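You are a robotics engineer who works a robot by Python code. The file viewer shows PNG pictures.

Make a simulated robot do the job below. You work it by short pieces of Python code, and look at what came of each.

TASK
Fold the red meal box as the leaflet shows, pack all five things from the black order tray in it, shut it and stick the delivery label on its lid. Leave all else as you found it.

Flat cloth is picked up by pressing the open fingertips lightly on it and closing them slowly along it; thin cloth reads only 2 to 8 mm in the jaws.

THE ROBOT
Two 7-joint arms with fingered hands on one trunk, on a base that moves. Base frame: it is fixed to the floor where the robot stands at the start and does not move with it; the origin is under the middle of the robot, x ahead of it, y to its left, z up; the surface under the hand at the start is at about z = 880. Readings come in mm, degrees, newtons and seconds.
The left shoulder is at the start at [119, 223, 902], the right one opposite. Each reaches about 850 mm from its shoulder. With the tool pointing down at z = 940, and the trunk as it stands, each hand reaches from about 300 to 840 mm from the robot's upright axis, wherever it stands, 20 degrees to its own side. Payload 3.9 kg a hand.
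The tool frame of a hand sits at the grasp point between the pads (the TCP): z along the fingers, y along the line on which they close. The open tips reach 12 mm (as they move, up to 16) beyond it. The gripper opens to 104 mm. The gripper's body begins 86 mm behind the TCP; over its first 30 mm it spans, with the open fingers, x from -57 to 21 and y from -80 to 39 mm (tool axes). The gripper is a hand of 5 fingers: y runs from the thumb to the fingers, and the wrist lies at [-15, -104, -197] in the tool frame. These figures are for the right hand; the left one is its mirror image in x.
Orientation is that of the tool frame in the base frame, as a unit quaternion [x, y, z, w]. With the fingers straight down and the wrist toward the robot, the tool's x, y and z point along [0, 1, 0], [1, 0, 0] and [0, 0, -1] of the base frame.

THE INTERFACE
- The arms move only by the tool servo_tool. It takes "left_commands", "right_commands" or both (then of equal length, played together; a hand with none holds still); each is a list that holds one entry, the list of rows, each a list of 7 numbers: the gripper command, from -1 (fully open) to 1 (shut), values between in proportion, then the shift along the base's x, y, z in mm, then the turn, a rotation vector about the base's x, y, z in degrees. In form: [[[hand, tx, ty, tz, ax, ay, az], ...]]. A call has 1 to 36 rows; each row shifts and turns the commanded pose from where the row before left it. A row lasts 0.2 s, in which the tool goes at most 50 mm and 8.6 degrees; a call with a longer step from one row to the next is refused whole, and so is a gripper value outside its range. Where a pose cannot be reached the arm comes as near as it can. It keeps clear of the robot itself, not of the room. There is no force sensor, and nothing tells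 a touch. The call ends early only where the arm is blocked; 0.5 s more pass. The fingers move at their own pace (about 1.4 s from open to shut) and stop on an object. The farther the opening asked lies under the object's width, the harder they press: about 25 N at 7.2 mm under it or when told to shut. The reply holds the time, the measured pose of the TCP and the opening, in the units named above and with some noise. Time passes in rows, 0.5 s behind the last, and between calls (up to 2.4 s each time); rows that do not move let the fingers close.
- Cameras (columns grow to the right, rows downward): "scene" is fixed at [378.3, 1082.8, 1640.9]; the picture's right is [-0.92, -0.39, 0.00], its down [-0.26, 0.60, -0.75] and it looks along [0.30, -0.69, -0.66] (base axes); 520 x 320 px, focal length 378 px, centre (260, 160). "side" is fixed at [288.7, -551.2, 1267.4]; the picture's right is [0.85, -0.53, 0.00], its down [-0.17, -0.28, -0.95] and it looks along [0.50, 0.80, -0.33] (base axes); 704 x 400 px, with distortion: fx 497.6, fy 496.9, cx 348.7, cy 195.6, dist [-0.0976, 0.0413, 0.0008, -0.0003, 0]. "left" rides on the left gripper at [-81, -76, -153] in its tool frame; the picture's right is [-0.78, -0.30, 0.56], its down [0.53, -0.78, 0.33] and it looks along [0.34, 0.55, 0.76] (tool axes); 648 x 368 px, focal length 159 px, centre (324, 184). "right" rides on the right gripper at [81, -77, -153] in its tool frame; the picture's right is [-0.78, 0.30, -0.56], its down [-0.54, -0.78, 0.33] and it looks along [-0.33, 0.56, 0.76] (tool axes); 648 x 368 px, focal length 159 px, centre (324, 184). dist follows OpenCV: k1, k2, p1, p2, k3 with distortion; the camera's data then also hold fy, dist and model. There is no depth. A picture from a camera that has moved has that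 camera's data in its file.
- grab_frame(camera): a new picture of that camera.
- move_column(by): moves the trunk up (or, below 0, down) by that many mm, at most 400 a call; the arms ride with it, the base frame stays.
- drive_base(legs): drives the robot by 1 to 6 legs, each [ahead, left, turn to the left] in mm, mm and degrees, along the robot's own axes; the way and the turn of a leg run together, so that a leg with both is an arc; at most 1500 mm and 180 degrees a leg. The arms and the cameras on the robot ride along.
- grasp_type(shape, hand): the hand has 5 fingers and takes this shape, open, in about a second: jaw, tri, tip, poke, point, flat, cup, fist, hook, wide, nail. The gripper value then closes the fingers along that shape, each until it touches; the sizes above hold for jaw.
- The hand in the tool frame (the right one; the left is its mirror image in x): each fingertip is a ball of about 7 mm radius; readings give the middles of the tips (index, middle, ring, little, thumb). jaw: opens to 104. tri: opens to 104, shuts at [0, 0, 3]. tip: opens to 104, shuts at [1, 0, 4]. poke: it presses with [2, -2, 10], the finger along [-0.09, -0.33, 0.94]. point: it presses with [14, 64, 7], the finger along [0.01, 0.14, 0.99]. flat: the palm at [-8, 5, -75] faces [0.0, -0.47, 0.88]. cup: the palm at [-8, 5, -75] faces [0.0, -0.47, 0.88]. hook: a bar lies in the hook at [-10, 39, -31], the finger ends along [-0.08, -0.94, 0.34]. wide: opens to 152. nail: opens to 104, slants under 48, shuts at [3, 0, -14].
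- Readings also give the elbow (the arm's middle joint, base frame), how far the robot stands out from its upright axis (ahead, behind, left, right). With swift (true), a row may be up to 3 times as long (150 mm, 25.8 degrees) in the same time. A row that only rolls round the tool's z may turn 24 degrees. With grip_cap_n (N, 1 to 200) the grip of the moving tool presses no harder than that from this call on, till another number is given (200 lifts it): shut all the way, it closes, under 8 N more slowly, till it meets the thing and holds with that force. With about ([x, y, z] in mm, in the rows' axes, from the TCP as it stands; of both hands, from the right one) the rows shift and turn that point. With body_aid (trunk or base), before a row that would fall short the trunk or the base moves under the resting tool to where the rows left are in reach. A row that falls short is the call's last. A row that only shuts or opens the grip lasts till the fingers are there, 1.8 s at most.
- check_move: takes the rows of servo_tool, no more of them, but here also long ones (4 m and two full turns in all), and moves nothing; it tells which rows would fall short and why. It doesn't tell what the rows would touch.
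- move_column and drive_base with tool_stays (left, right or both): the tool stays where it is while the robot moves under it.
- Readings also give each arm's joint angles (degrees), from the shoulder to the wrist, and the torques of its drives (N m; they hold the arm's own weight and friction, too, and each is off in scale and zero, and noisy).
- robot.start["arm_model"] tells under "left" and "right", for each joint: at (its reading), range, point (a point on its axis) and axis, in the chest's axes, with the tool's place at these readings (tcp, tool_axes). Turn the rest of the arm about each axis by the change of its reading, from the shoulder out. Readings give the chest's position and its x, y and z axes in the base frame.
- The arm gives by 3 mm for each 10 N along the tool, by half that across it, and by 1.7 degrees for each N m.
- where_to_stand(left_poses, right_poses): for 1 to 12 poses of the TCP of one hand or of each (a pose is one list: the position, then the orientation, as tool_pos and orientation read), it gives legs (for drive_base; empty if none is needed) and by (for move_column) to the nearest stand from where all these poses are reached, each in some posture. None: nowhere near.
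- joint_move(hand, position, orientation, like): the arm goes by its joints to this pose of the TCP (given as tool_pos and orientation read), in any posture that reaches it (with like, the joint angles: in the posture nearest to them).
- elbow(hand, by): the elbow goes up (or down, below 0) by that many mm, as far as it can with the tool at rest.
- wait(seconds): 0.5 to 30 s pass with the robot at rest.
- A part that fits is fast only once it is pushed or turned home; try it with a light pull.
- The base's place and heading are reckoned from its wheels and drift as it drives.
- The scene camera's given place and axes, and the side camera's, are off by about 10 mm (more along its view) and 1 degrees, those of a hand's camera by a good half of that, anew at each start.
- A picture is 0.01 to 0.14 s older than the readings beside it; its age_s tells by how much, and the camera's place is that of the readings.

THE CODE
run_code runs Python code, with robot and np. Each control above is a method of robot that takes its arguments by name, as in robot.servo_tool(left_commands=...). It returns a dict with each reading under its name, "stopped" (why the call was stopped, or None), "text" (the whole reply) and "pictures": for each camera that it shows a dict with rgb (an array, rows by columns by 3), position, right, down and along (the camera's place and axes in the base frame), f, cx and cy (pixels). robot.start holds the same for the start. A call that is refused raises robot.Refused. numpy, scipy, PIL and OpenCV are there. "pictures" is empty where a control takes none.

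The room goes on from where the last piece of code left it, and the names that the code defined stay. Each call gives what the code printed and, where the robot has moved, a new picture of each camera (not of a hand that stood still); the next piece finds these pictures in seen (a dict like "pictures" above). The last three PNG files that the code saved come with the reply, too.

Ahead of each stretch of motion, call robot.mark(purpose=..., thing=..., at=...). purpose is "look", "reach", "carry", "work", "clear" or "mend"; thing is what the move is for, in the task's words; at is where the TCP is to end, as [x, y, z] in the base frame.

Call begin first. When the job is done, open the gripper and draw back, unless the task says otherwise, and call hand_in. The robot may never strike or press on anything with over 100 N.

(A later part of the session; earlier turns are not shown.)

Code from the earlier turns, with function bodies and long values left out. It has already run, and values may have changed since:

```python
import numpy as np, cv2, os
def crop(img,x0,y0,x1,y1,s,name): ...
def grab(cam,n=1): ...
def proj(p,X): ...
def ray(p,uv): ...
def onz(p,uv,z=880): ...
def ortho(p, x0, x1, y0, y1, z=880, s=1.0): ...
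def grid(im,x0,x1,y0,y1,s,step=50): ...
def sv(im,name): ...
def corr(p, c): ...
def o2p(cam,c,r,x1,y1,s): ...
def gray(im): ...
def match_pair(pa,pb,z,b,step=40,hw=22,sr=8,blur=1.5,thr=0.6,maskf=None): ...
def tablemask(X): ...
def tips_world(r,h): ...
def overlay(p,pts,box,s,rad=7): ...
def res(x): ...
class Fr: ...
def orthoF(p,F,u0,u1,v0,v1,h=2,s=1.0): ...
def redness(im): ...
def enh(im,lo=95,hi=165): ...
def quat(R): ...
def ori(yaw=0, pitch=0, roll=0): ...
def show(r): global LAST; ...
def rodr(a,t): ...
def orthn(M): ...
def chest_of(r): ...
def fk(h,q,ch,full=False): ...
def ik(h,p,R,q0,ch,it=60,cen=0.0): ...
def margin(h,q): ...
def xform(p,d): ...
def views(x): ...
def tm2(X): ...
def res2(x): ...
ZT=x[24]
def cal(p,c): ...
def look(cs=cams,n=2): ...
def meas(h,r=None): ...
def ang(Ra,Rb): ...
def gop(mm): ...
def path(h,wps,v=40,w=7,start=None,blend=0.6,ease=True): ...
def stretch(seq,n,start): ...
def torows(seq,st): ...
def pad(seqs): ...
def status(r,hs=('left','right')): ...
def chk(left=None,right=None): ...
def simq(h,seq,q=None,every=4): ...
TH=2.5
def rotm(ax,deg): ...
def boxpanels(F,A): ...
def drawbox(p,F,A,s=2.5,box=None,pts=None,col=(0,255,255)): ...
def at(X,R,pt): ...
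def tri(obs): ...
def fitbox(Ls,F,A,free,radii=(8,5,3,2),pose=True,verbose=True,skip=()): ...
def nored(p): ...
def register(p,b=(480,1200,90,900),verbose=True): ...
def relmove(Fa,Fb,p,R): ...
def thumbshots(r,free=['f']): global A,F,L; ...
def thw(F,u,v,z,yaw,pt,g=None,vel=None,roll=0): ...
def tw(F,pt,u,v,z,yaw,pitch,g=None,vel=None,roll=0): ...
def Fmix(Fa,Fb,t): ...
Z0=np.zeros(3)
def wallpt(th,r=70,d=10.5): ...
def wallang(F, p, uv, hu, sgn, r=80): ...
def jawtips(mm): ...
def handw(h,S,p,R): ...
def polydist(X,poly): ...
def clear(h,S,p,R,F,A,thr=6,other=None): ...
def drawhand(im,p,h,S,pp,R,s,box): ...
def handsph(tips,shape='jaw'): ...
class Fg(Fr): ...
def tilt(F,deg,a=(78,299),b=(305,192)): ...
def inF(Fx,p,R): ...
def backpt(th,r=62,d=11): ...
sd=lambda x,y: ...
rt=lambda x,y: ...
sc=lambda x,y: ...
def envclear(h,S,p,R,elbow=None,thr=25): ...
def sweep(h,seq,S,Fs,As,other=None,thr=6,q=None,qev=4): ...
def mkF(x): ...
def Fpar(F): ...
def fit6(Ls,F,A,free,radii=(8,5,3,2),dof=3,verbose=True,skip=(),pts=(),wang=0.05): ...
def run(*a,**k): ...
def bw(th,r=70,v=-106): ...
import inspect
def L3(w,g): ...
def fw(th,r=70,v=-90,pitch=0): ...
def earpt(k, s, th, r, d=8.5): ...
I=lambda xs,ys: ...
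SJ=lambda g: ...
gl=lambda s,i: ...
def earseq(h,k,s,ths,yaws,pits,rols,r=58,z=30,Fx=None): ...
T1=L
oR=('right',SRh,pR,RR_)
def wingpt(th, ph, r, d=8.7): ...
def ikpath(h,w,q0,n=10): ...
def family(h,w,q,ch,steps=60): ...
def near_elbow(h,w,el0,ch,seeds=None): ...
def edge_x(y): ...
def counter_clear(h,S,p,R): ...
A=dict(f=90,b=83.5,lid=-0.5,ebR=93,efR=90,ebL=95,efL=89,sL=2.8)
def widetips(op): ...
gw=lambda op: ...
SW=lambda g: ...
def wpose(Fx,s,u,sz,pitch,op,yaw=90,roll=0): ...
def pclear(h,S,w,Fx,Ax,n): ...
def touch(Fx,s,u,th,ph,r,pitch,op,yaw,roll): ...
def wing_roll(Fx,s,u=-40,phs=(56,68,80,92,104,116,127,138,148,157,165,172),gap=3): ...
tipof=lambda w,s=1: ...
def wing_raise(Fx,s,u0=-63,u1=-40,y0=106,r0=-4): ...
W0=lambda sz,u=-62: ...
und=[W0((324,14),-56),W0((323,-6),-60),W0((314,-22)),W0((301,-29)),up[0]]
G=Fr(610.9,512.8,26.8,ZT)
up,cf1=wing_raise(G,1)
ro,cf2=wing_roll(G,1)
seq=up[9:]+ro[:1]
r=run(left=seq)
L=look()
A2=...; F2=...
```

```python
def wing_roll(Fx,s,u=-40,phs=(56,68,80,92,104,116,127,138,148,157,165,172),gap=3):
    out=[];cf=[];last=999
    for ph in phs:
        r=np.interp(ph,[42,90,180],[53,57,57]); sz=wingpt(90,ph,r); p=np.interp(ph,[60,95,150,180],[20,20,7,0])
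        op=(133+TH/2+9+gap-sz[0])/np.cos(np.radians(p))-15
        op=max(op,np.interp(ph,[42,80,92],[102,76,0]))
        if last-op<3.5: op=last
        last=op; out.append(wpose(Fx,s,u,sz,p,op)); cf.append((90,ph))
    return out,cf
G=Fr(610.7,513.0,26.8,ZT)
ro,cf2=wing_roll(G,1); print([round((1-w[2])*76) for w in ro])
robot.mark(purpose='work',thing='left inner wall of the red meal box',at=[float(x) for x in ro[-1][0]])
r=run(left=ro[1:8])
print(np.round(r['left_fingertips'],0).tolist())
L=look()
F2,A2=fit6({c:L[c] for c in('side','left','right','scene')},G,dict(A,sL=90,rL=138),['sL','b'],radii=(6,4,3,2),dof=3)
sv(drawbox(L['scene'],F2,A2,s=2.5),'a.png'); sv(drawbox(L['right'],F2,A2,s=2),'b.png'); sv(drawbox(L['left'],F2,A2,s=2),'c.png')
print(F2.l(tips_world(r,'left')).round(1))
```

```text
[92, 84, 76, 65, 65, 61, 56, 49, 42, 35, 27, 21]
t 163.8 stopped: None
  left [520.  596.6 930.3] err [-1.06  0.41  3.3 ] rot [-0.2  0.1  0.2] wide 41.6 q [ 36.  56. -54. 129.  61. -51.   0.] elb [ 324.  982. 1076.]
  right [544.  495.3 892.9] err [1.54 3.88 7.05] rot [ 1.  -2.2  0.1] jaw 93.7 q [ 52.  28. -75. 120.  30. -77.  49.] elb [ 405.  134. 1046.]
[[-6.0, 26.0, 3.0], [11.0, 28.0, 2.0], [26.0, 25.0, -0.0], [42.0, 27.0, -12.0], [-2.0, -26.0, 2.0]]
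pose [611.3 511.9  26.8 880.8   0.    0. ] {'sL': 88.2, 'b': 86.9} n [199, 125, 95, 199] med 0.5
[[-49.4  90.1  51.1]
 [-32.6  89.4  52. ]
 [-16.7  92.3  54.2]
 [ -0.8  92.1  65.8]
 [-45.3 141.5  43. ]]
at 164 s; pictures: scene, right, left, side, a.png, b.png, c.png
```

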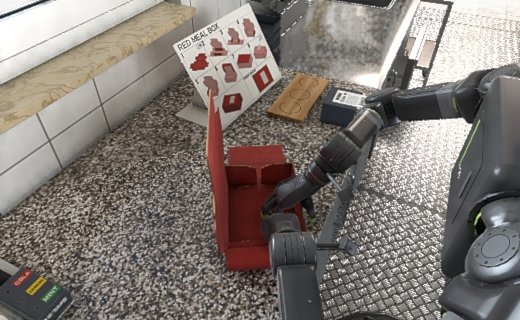

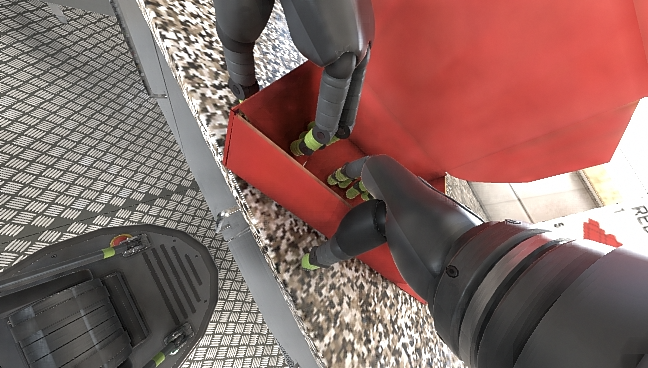

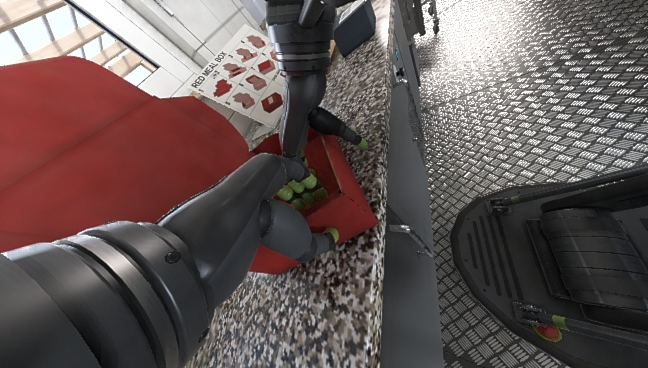

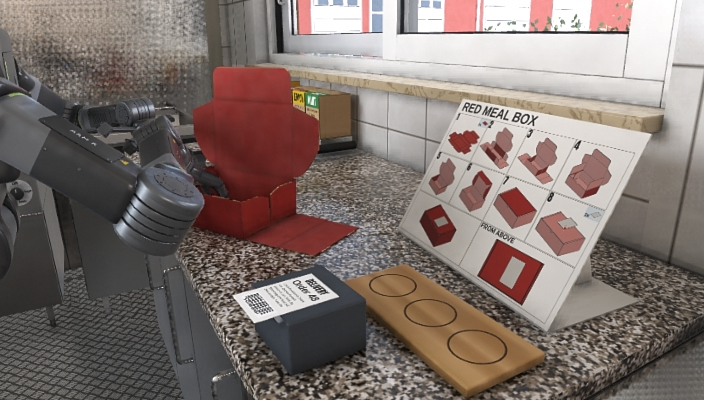

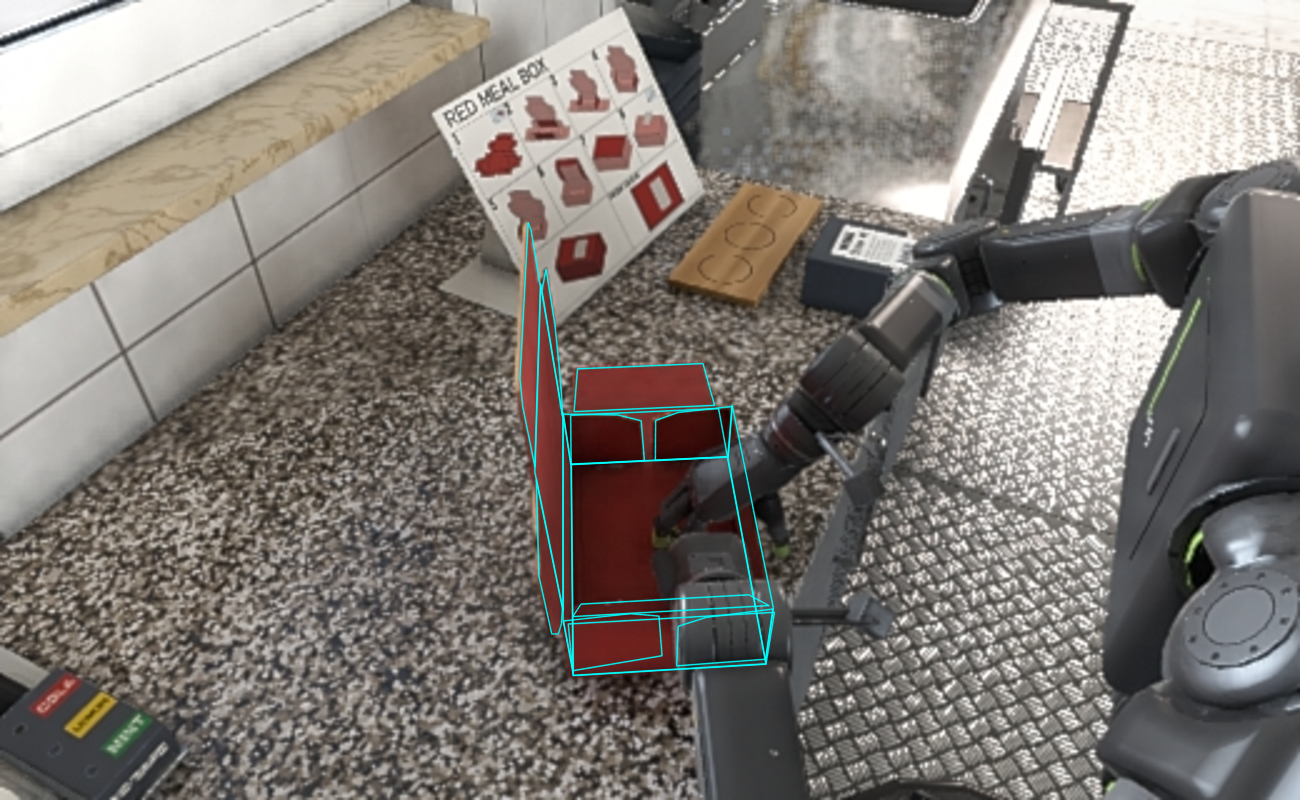

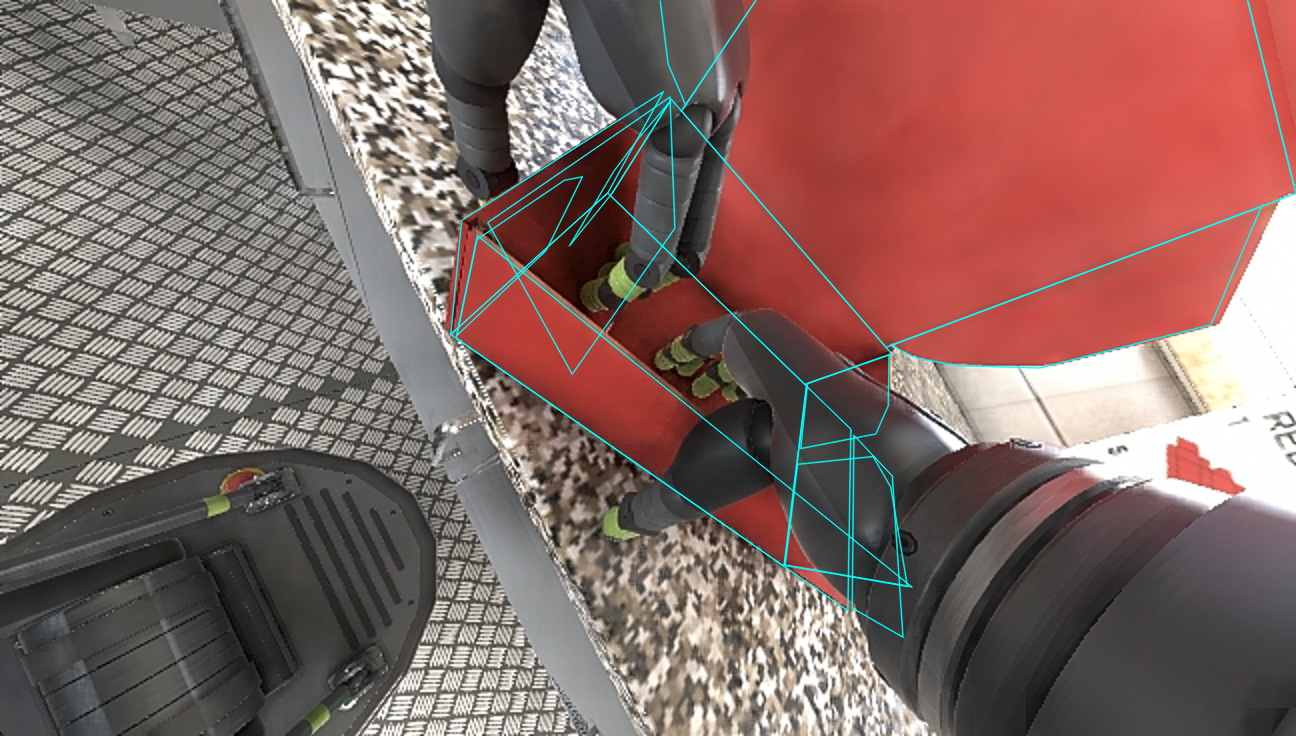

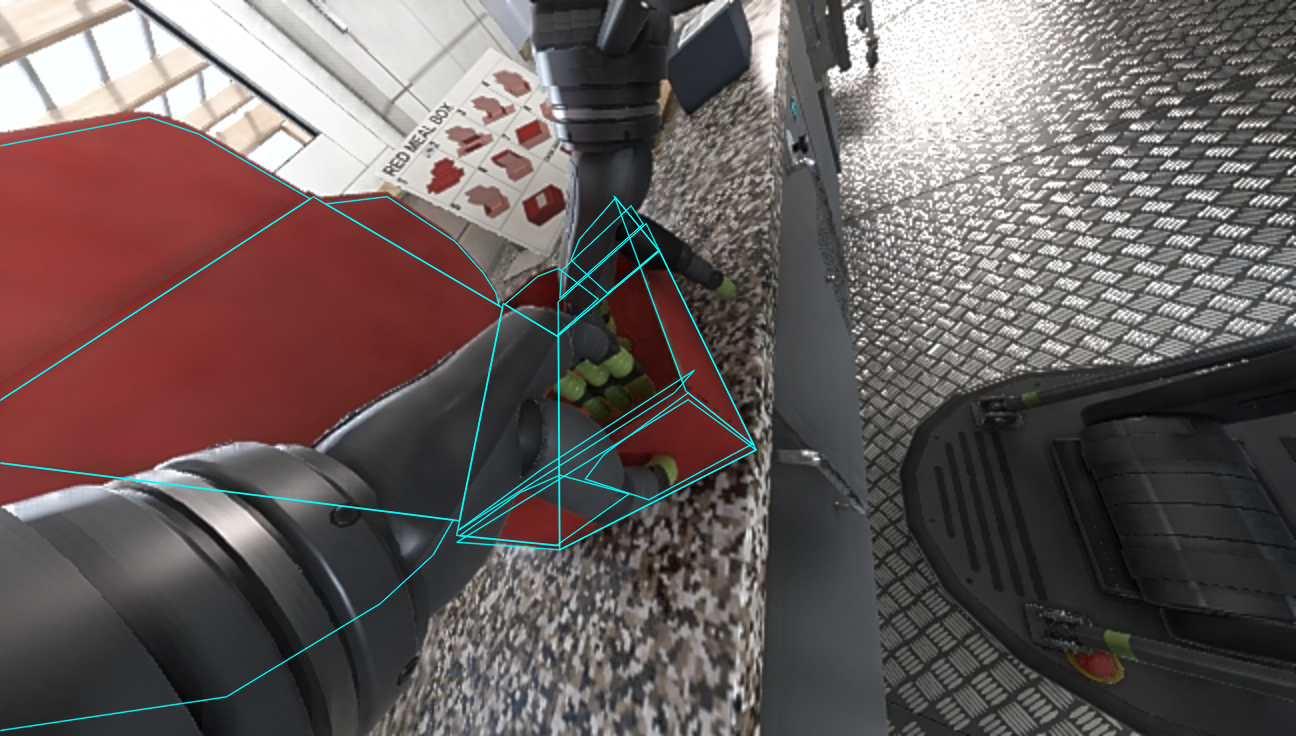

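```python
G=Fr(611.0,512.5,26.8,ZT)
ro,cf2=wing_roll(G,1,gap=1)
fin=tw(G,Z0,-40,130,25,-90,0,gw(12))
seq=ro[8:]+[L3(fin,gw(12)),L3(fin,1.0)]
print([(G.l(w[0]).round(0).tolist(),round((1-w[2])*76)) for w in seq])
r=run(left=seq)
print(np.round(r['left_fingertips'],0).tolist())
L=look()
F2,A2=fit6({c:L[c] for c in('side','left','right','scene')},G,dict(A,sL=90,rL=180,b=87),['sL','b'],radii=(6,4,3,2),dof=3)
sv(drawbox(L['scene'],None,A2,s=5,box=(180,120,360,300)),'a.png'); sv(drawbox(L['right'],None,A2,s=4,box=(180,20,460,240)),'b.png'); sv(drawbox(L['left'],None,A2,s=4,box=(200,100,460,320)),'c.png')
print(F2.l(tips_world(r,'left')).round(1))
```

```text
[([-43.0, 117.0, 40.0], 40), ([-43.0, 120.0, 36.0], 33), ([-43.0, 124.0, 33.0], 25), ([-42.0, 127.0, 31.0], 19), ([-40.0, 130.0, 25.0], 12), ([-40.0, 130.0, 25.0], 0)]
t 165.5 stopped: None
  left [516.5 604.9 916. ] err [-0.18 -5.6  10.15] rot [-0.8 -1.  -0.5] wide 25.3 q [ 40.  53. -56. 127.  61. -61.   2.] elb [ 340.  973. 1072.]
  right [541.7 494.  894.1] err [-0.76  2.58  8.25] rot [ 1.2 -2.2  0.1] jaw 96.3 q [ 52.  28. -75. 120.  30. -77.  49.] elb [ 402.  135. 1042.]
[[-6.0, 20.0, 3.0], [11.0, 20.0, 2.0], [27.0, 19.0, -1.0], [42.0, 18.0, -12.0], [-2.0, -14.0, 1.0]]
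pose [609.9 512.7  26.8 880.8   0.    0. ] {'sL': 89.2, 'b': 86.6} n [197, 111, 82, 198] med 0.55
[[-48.4 104.7  32.1]
 [-30.9 103.7  33.2]
 [-15.2 105.4  36.8]
 [ -0.4 106.8  47.8]
 [-43.4 138.   33.7]]
at 165 s; pictures: scene, left, side, a.png, b.png, c.png
```

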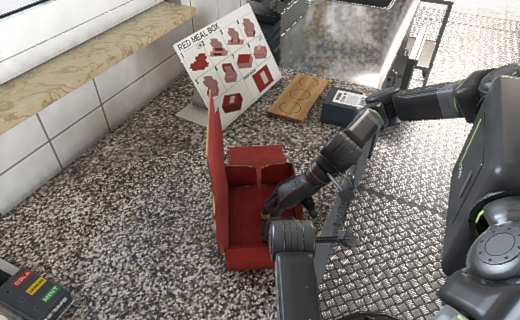

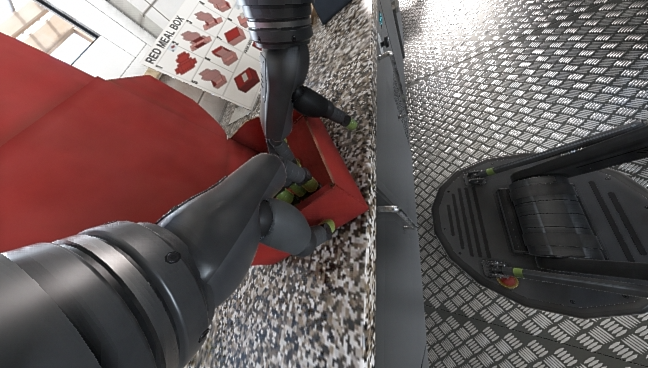

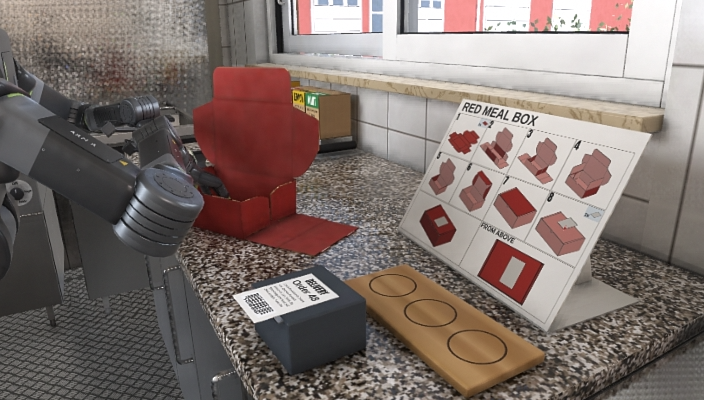

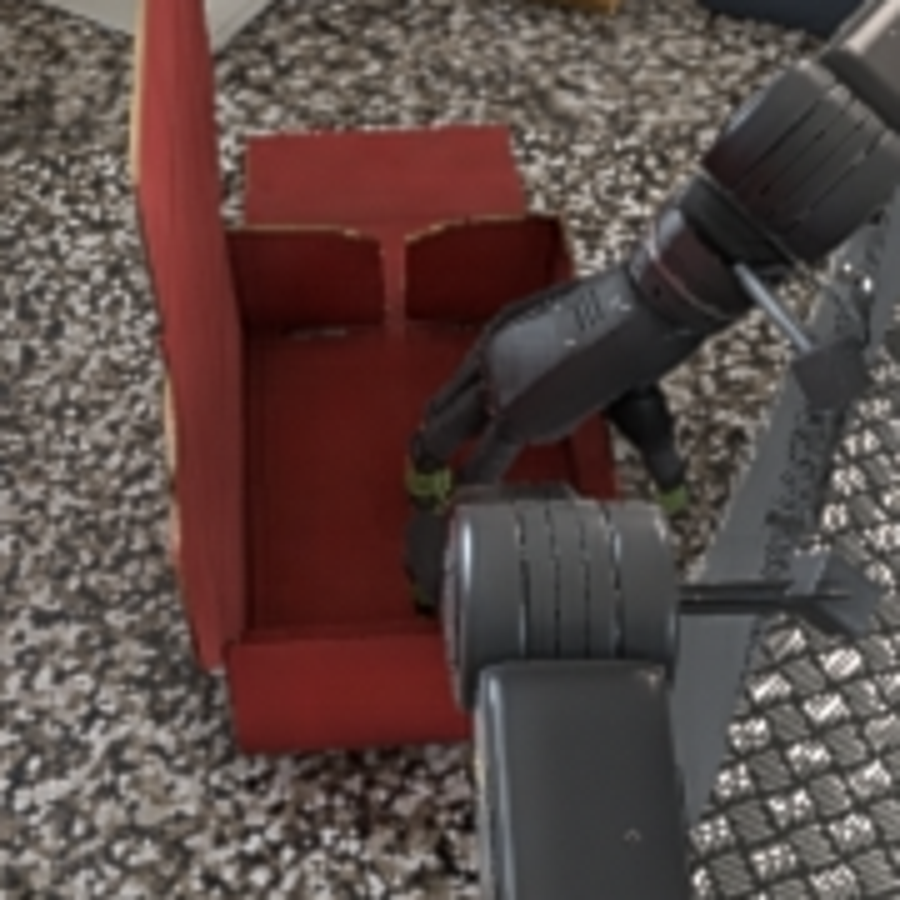

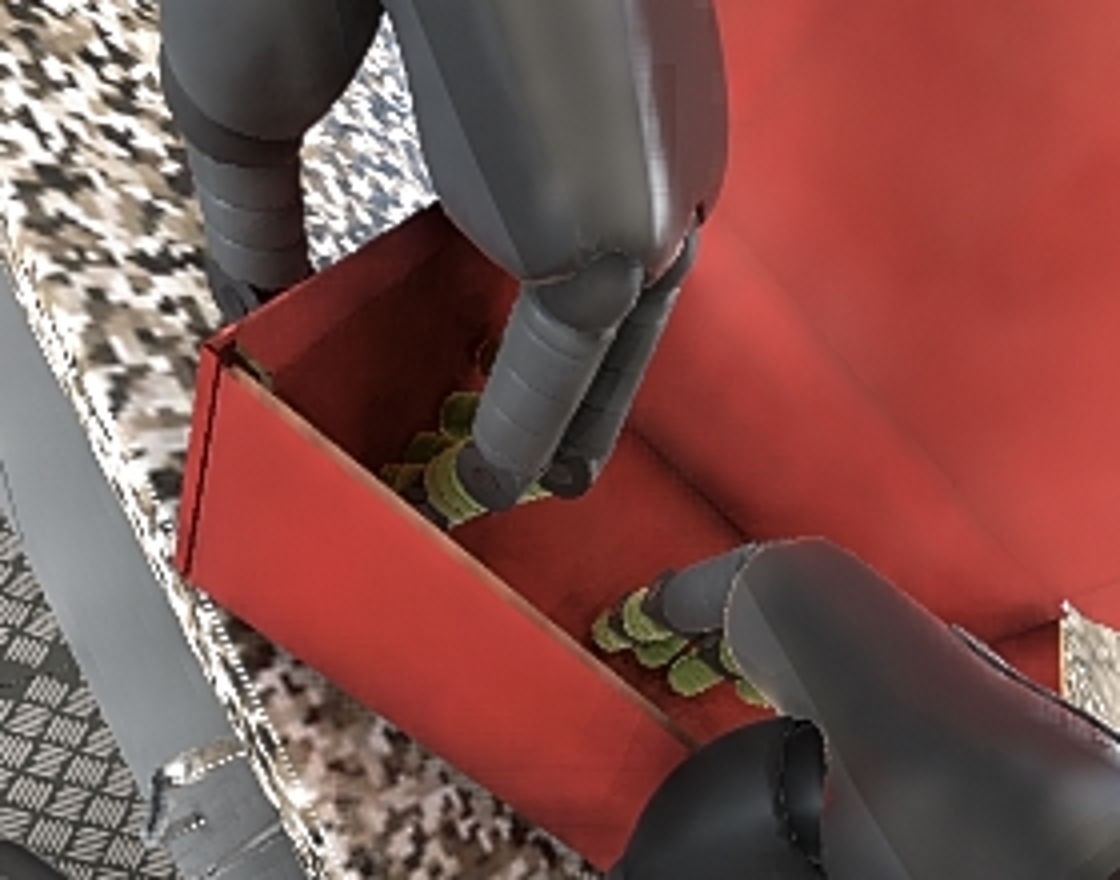

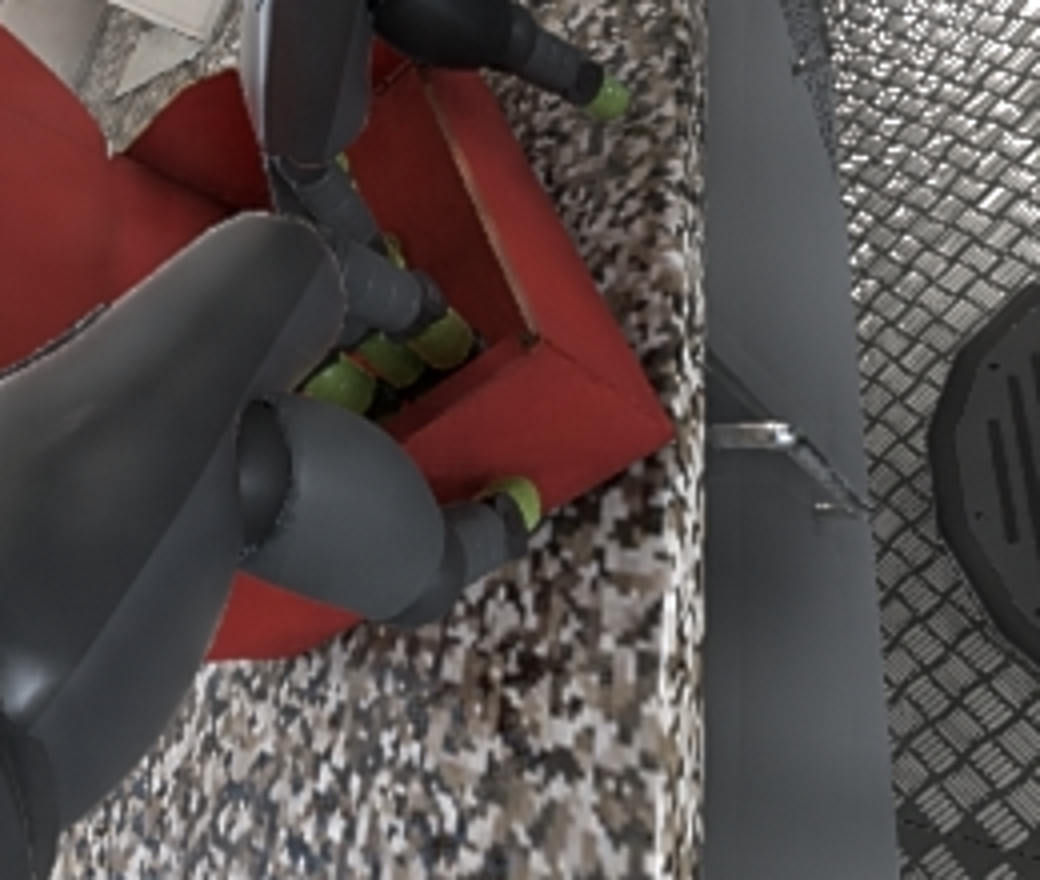

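```python
pm,Rm=meas('left'); print(G.l(pm))
w=L3(tw(G,Z0,-40,129,37.5,-90,0),1.0)
r=run(left=[L3(tw(G,Z0,-40,129,32,-90,0),1.0),w,w,w])
print(np.round(r['left_fingertips'],0).tolist())
L=look()
F2,A2=fit6({c:L[c] for c in('side','left','right','scene')},G,dict(A,sL=90,rL=180,b=87),['sL','b'],radii=(6,4,3,2),dof=3)
sv(drawbox(L['right'],None,A2,s=4,box=(180,20,460,240)),'b.png'); sv(drawbox(L['left'],None,A2,s=4,box=(200,100,460,320)),'c.png')
print(F2.l(tips_world(r,'left')).round(1))
```

```text
[-42.69 125.08  35.15]
t 166.8 stopped: None
  left [515.3 606.8 918.8] err [-1.83 -2.81  0.45] rot [-0.2 -0.1 -0.1] wide 24.2 q [ 41.  53. -56. 128.  61. -62.   2.] elb [ 342.  973. 1074.]
  right [544.5 493.5 895.2] err [2.04 2.08 9.35] rot [ 1.1 -2.5  0.1] jaw 101.4 q [ 52.  28. -75. 120.  30. -77.  50.] elb [ 405.  129. 1047.]
[[-4.0, 19.0, 4.0], [11.0, 20.0, 2.0], [27.0, 19.0, -1.0], [42.0, 18.0, -12.0], [-2.0, -14.0, 1.0]]
pose [610.7 512.   26.7 880.8   0.    0. ] {'sL': 88.5, 'b': 86.7} n [198, 114, 92, 192] med 0.54
[[-47.2 108.2  33.5]
 [-31.5 107.1  35.5]
 [-15.8 108.8  39. ]
 [ -0.9 110.1  49.9]
 [-44.4 141.2  36.7]]
at 167 s; pictures: scene, right, side, b.png, c.png
```

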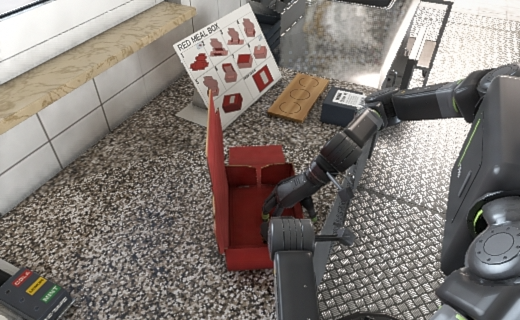

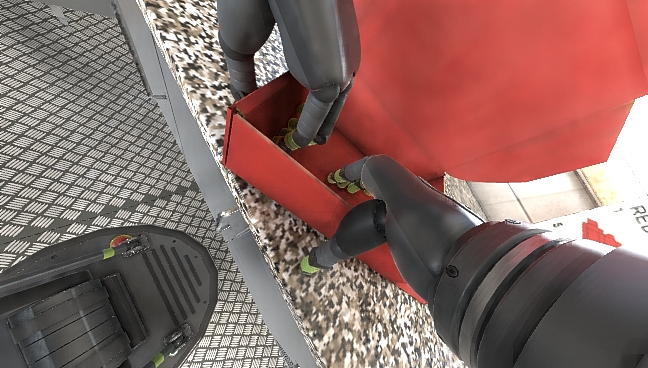

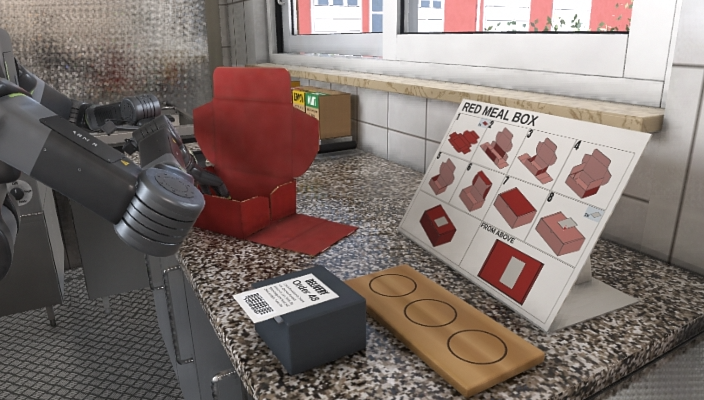

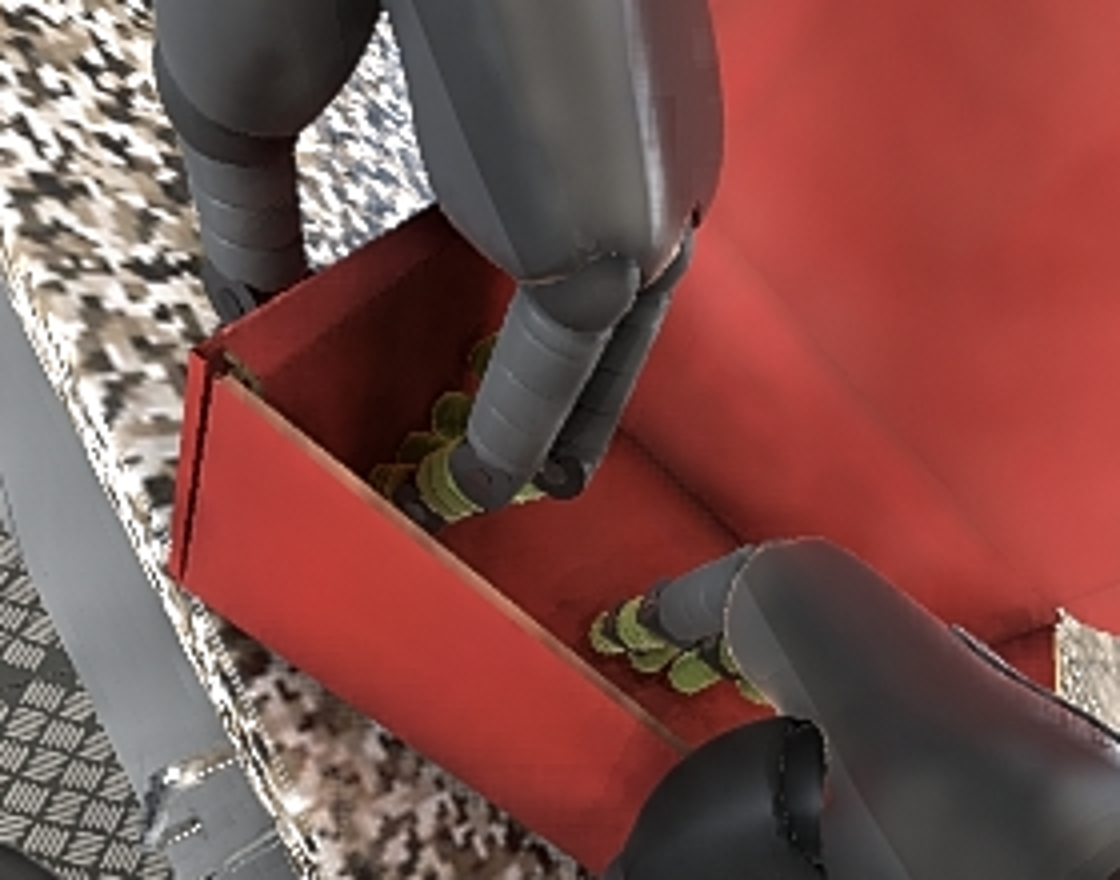

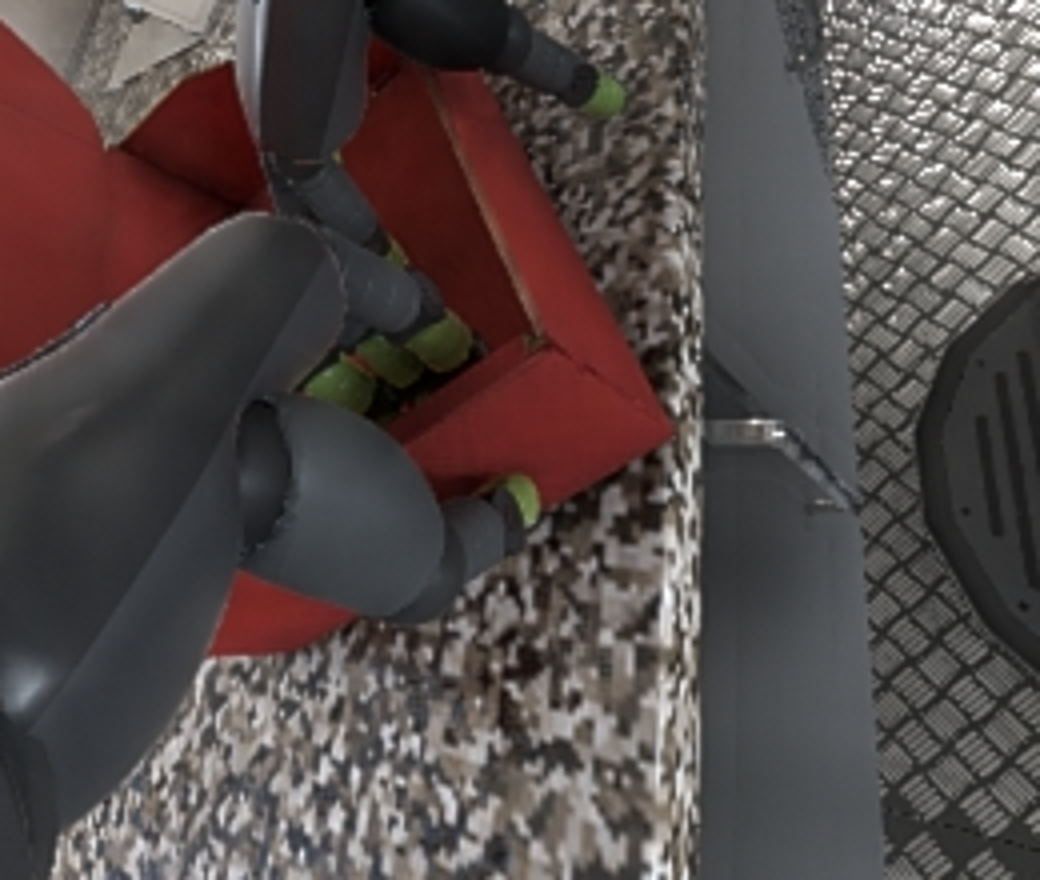

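```python
G=Fr(610.7,512.3,26.75,ZT)
P_=lambda s,z,op:L3(tw(G,Z0,-36,s,z,-90,0),gw(op))
seq=[P_(123,37,30),P_(121,36,30),P_(121,29,30),P_(121,22,30),P_(121.5,16.5,30),P_(121.5,16.5,30)]
robot.mark(purpose='work',thing='left inner wall of the red meal box',at=[float(x) for x in seq[-1][0]])
r=run(left=seq)
print(np.round(r['left_fingertips'],0).tolist()); print(G.l(tips_world(r,'left')).round(1))
L=look(['right','left'])
sv(drawbox(L['right'],None,A2,s=4,box=(180,20,460,240)),'b.png'); sv(drawbox(L['left'],None,A2,s=4,box=(200,100,460,320)),'c.png')
```

```text
t 168.5 stopped: None
  left [524.  604.  901.4] err [ 0.13 -0.59  4.05] rot [-0.1 -0.2 -0. ] wide 30.2 q [ 40.  51. -57. 125.  59. -61.   1.] elb [ 345.  964. 1066.]
  right [543.1 495.3 895.2] err [0.64 3.88 9.35] rot [ 1.  -2.5 -0. ] jaw 100.2 q [ 52.  28. -75. 120.  30. -77.  50.] elb [ 405.  135. 1046.]
[[-6.0, 21.0, 4.0], [12.0, 22.0, 3.0], [28.0, 21.0, 1.0], [42.0, 20.0, -12.0], [1.0, -20.0, 2.0]]
[[-42.3 100.   16.9]
 [-24.5  98.6  17.8]
 [ -8.5 100.2  19.9]
 [  6.  100.7  32.4]
 [-35.4 141.2  19. ]]
at 168 s; pictures: scene, left, side, b.png, c.png
```

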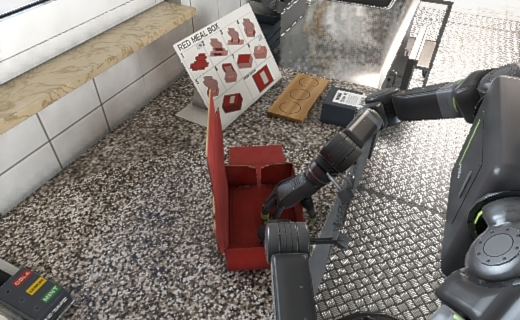

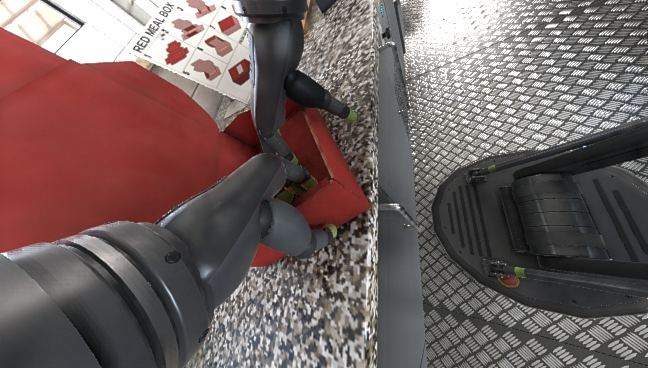

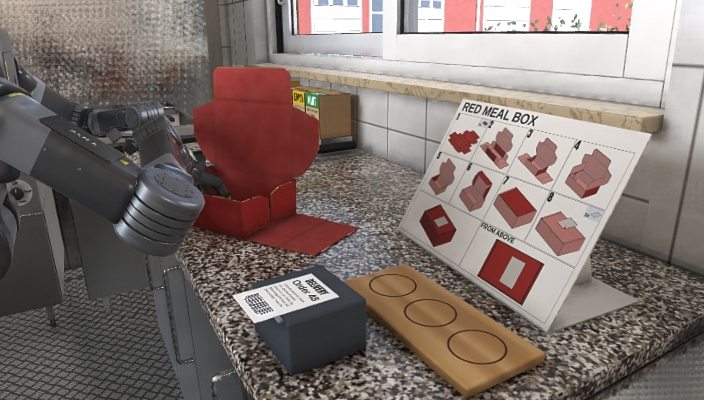

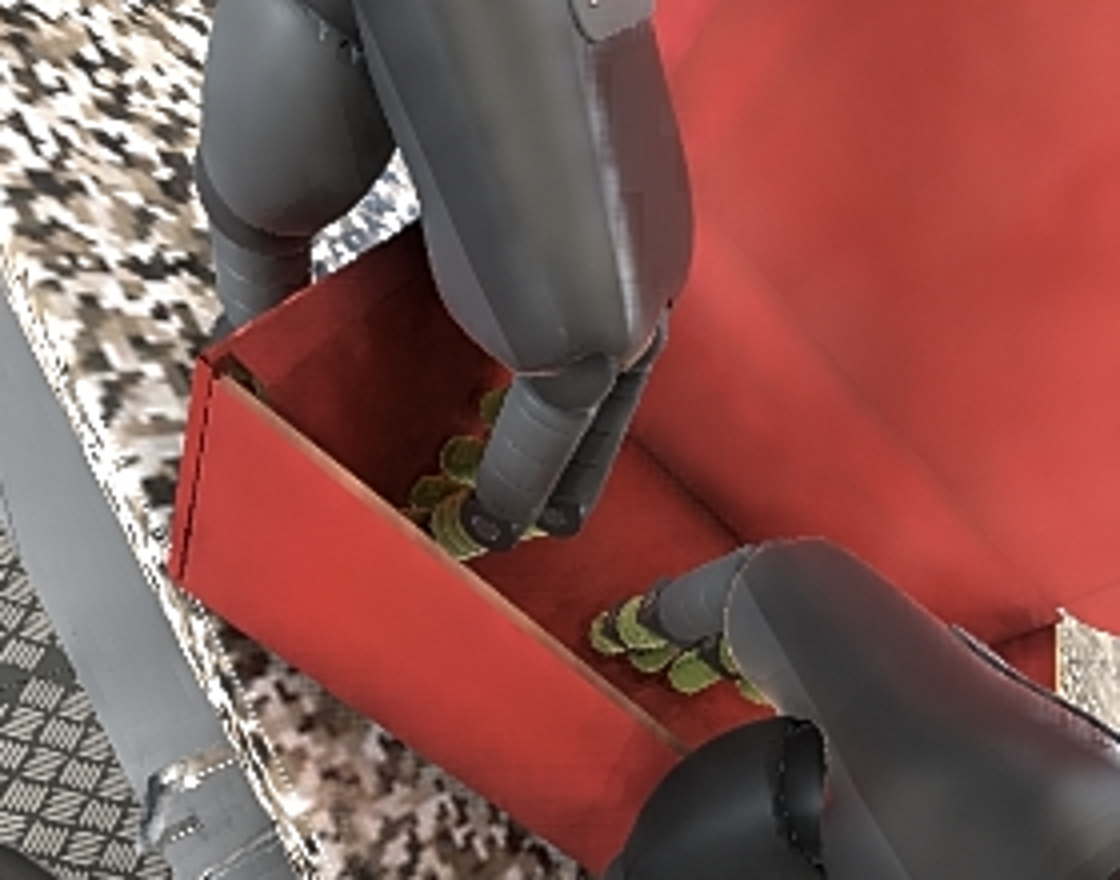

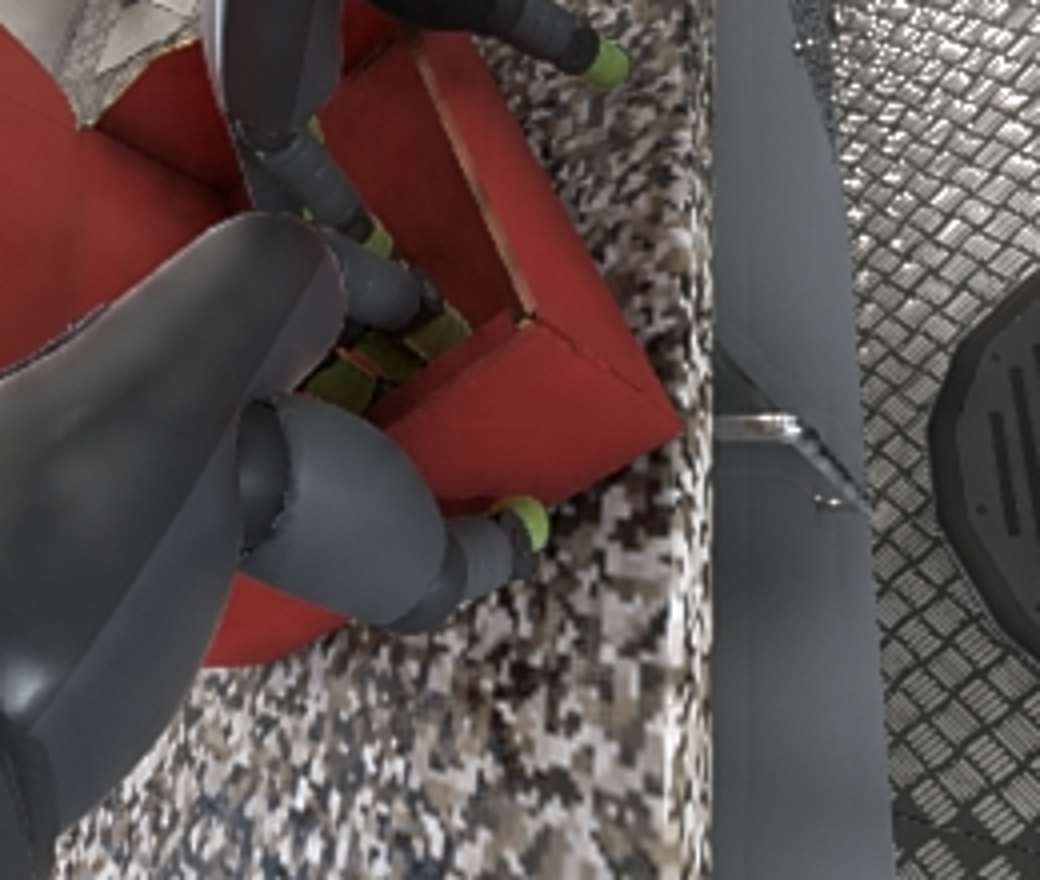

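```python
seq=[P_(123,20,24),P_(125,21,14),P_(125,21,0),P_(127,21,0),P_(127,21,0)]
r=run(left=seq)
print(np.round(r['left_fingertips'],0).tolist()); print(G.l(tips_world(r,'left')).round(1))
L=look(['right','left'])
sv(drawbox(L['right'],None,A2,s=4,box=(180,20,460,240)),'b.png'); sv(drawbox(L['left'],None,A2,s=4,box=(200,100,460,320)),'c.png')
```

```text
t 170.4 stopped: None
  left [520.9 610.7 900.6] err [-0.49  1.2  -1.25] rot [0.1 0.  0.2] wide 18.5 q [ 39.  53. -57. 125.  60. -60.   1.] elb [ 339.  970. 1068.]
  right [543.3 495.8 895.2] err [0.84 4.38 9.35] rot [ 1.  -2.5  0.1] jaw 96.5 q [ 52.  28. -75. 120.  30. -77.  50.] elb [ 406.  133. 1046.]
[[-7.0, 14.0, 2.0], [10.0, 15.0, 2.0], [28.0, 15.0, 0.0], [43.0, 16.0, -12.0], [-1.0, -12.0, 1.0]]
[[-42.8 114.6  17.3]
 [-25.6 113.7  18.1]
 [ -7.8 113.3  19.7]
 [  7.4 112.7  31.8]
 [-37.  140.   18.6]]
at 171 s; pictures: scene, right, left, side, b.png, c.png
```

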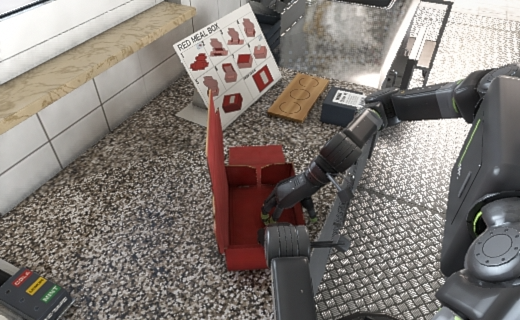

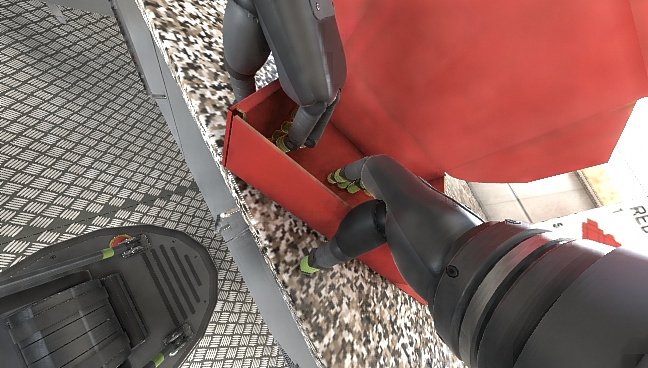

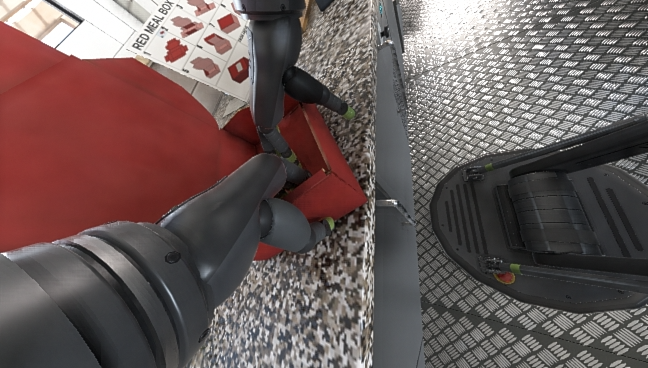

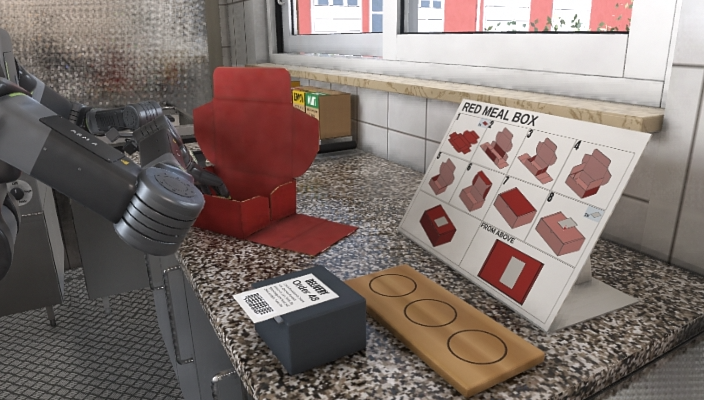

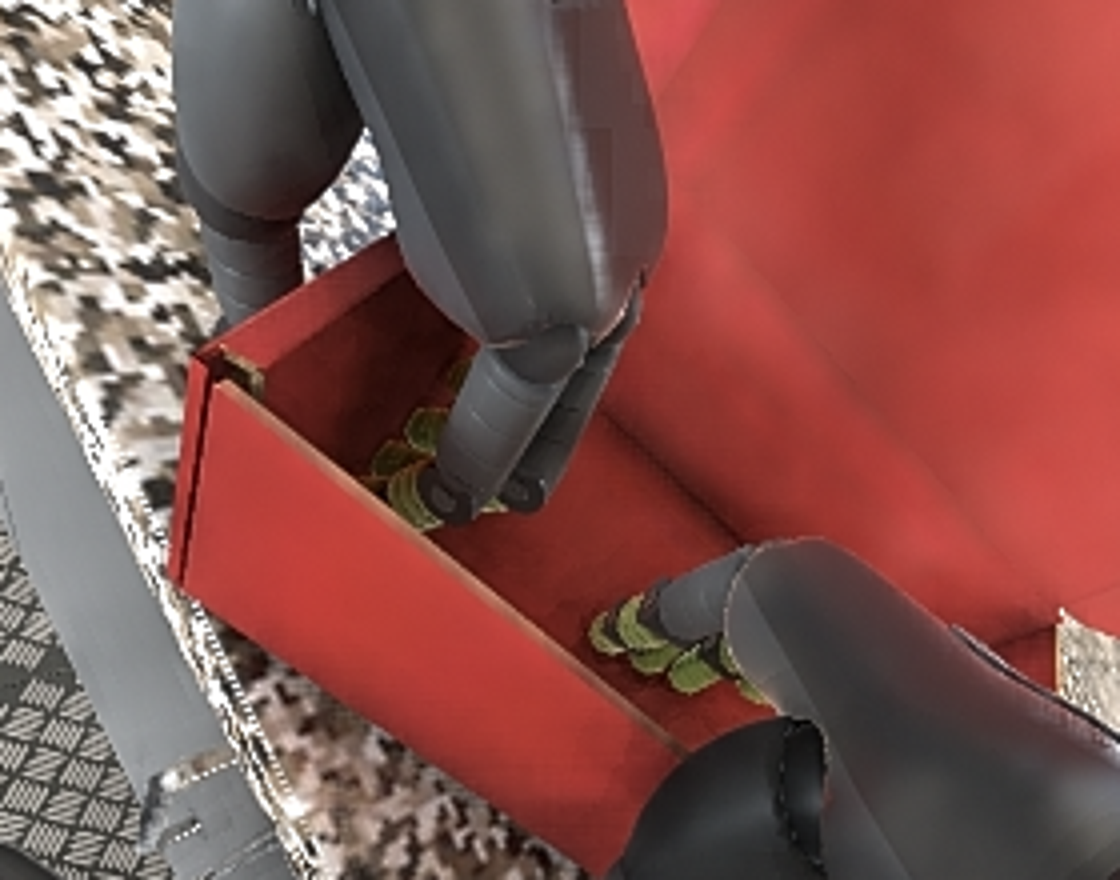

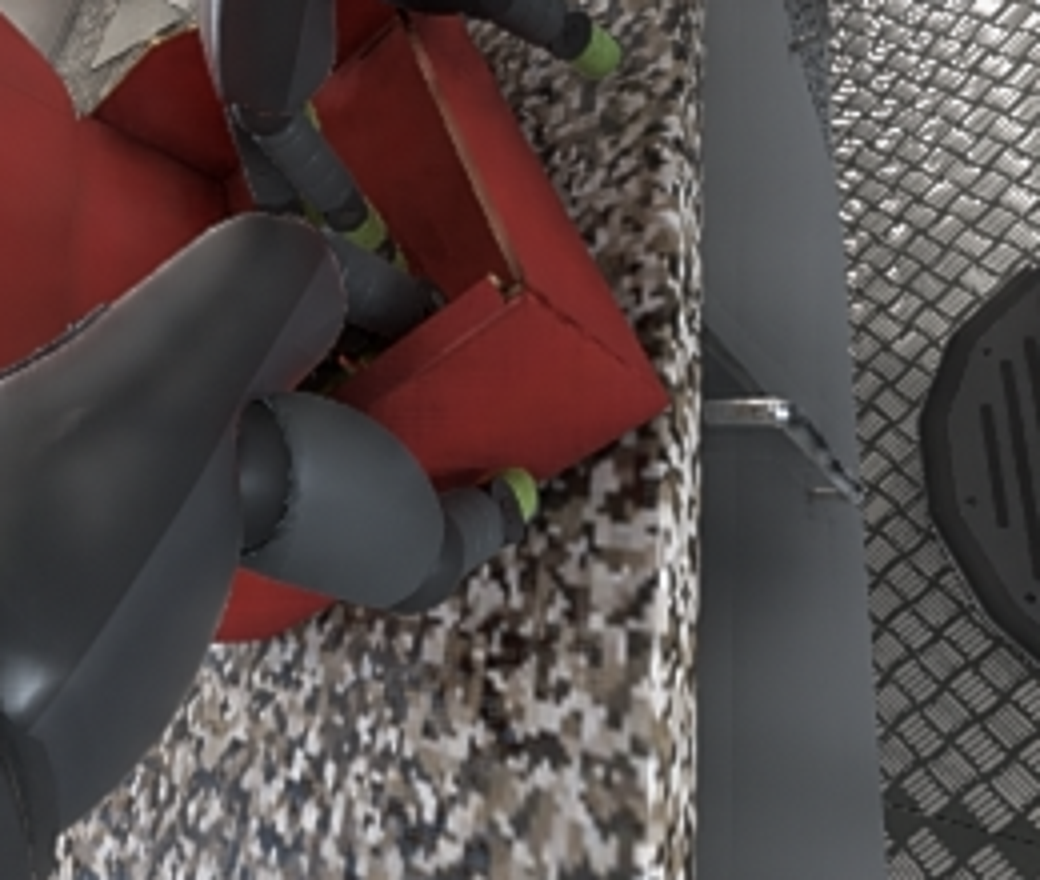

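```python
for uv in ((330.5,173.3),(322.5,169.3),(290,203),(284,197)):
    print(uv,G.l(onz(L['left'],uv,ZT+83)).round(1))
for uv in ((180+222/4,20+352/4),(180+262/4,20+372/4),(180+192/4,20+360/4)):
    print(uv,G.l(onz(L['right'],uv,ZT+83)).round(1))
sv(orthoF(T1['right'],Fr(616.9,538.6,-11.6,ZT)) if False else drawbox(T1['right'],None,A,s=6,box=(200,100,320,190)),'a.png')
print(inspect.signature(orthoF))
```

```text
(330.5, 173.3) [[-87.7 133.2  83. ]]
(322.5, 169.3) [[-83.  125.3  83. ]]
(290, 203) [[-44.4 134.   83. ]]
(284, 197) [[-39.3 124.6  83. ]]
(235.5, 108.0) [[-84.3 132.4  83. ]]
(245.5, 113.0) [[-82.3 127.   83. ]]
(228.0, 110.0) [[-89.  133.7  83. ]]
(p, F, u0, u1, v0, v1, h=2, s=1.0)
at 171 s; pictures: a.png
```

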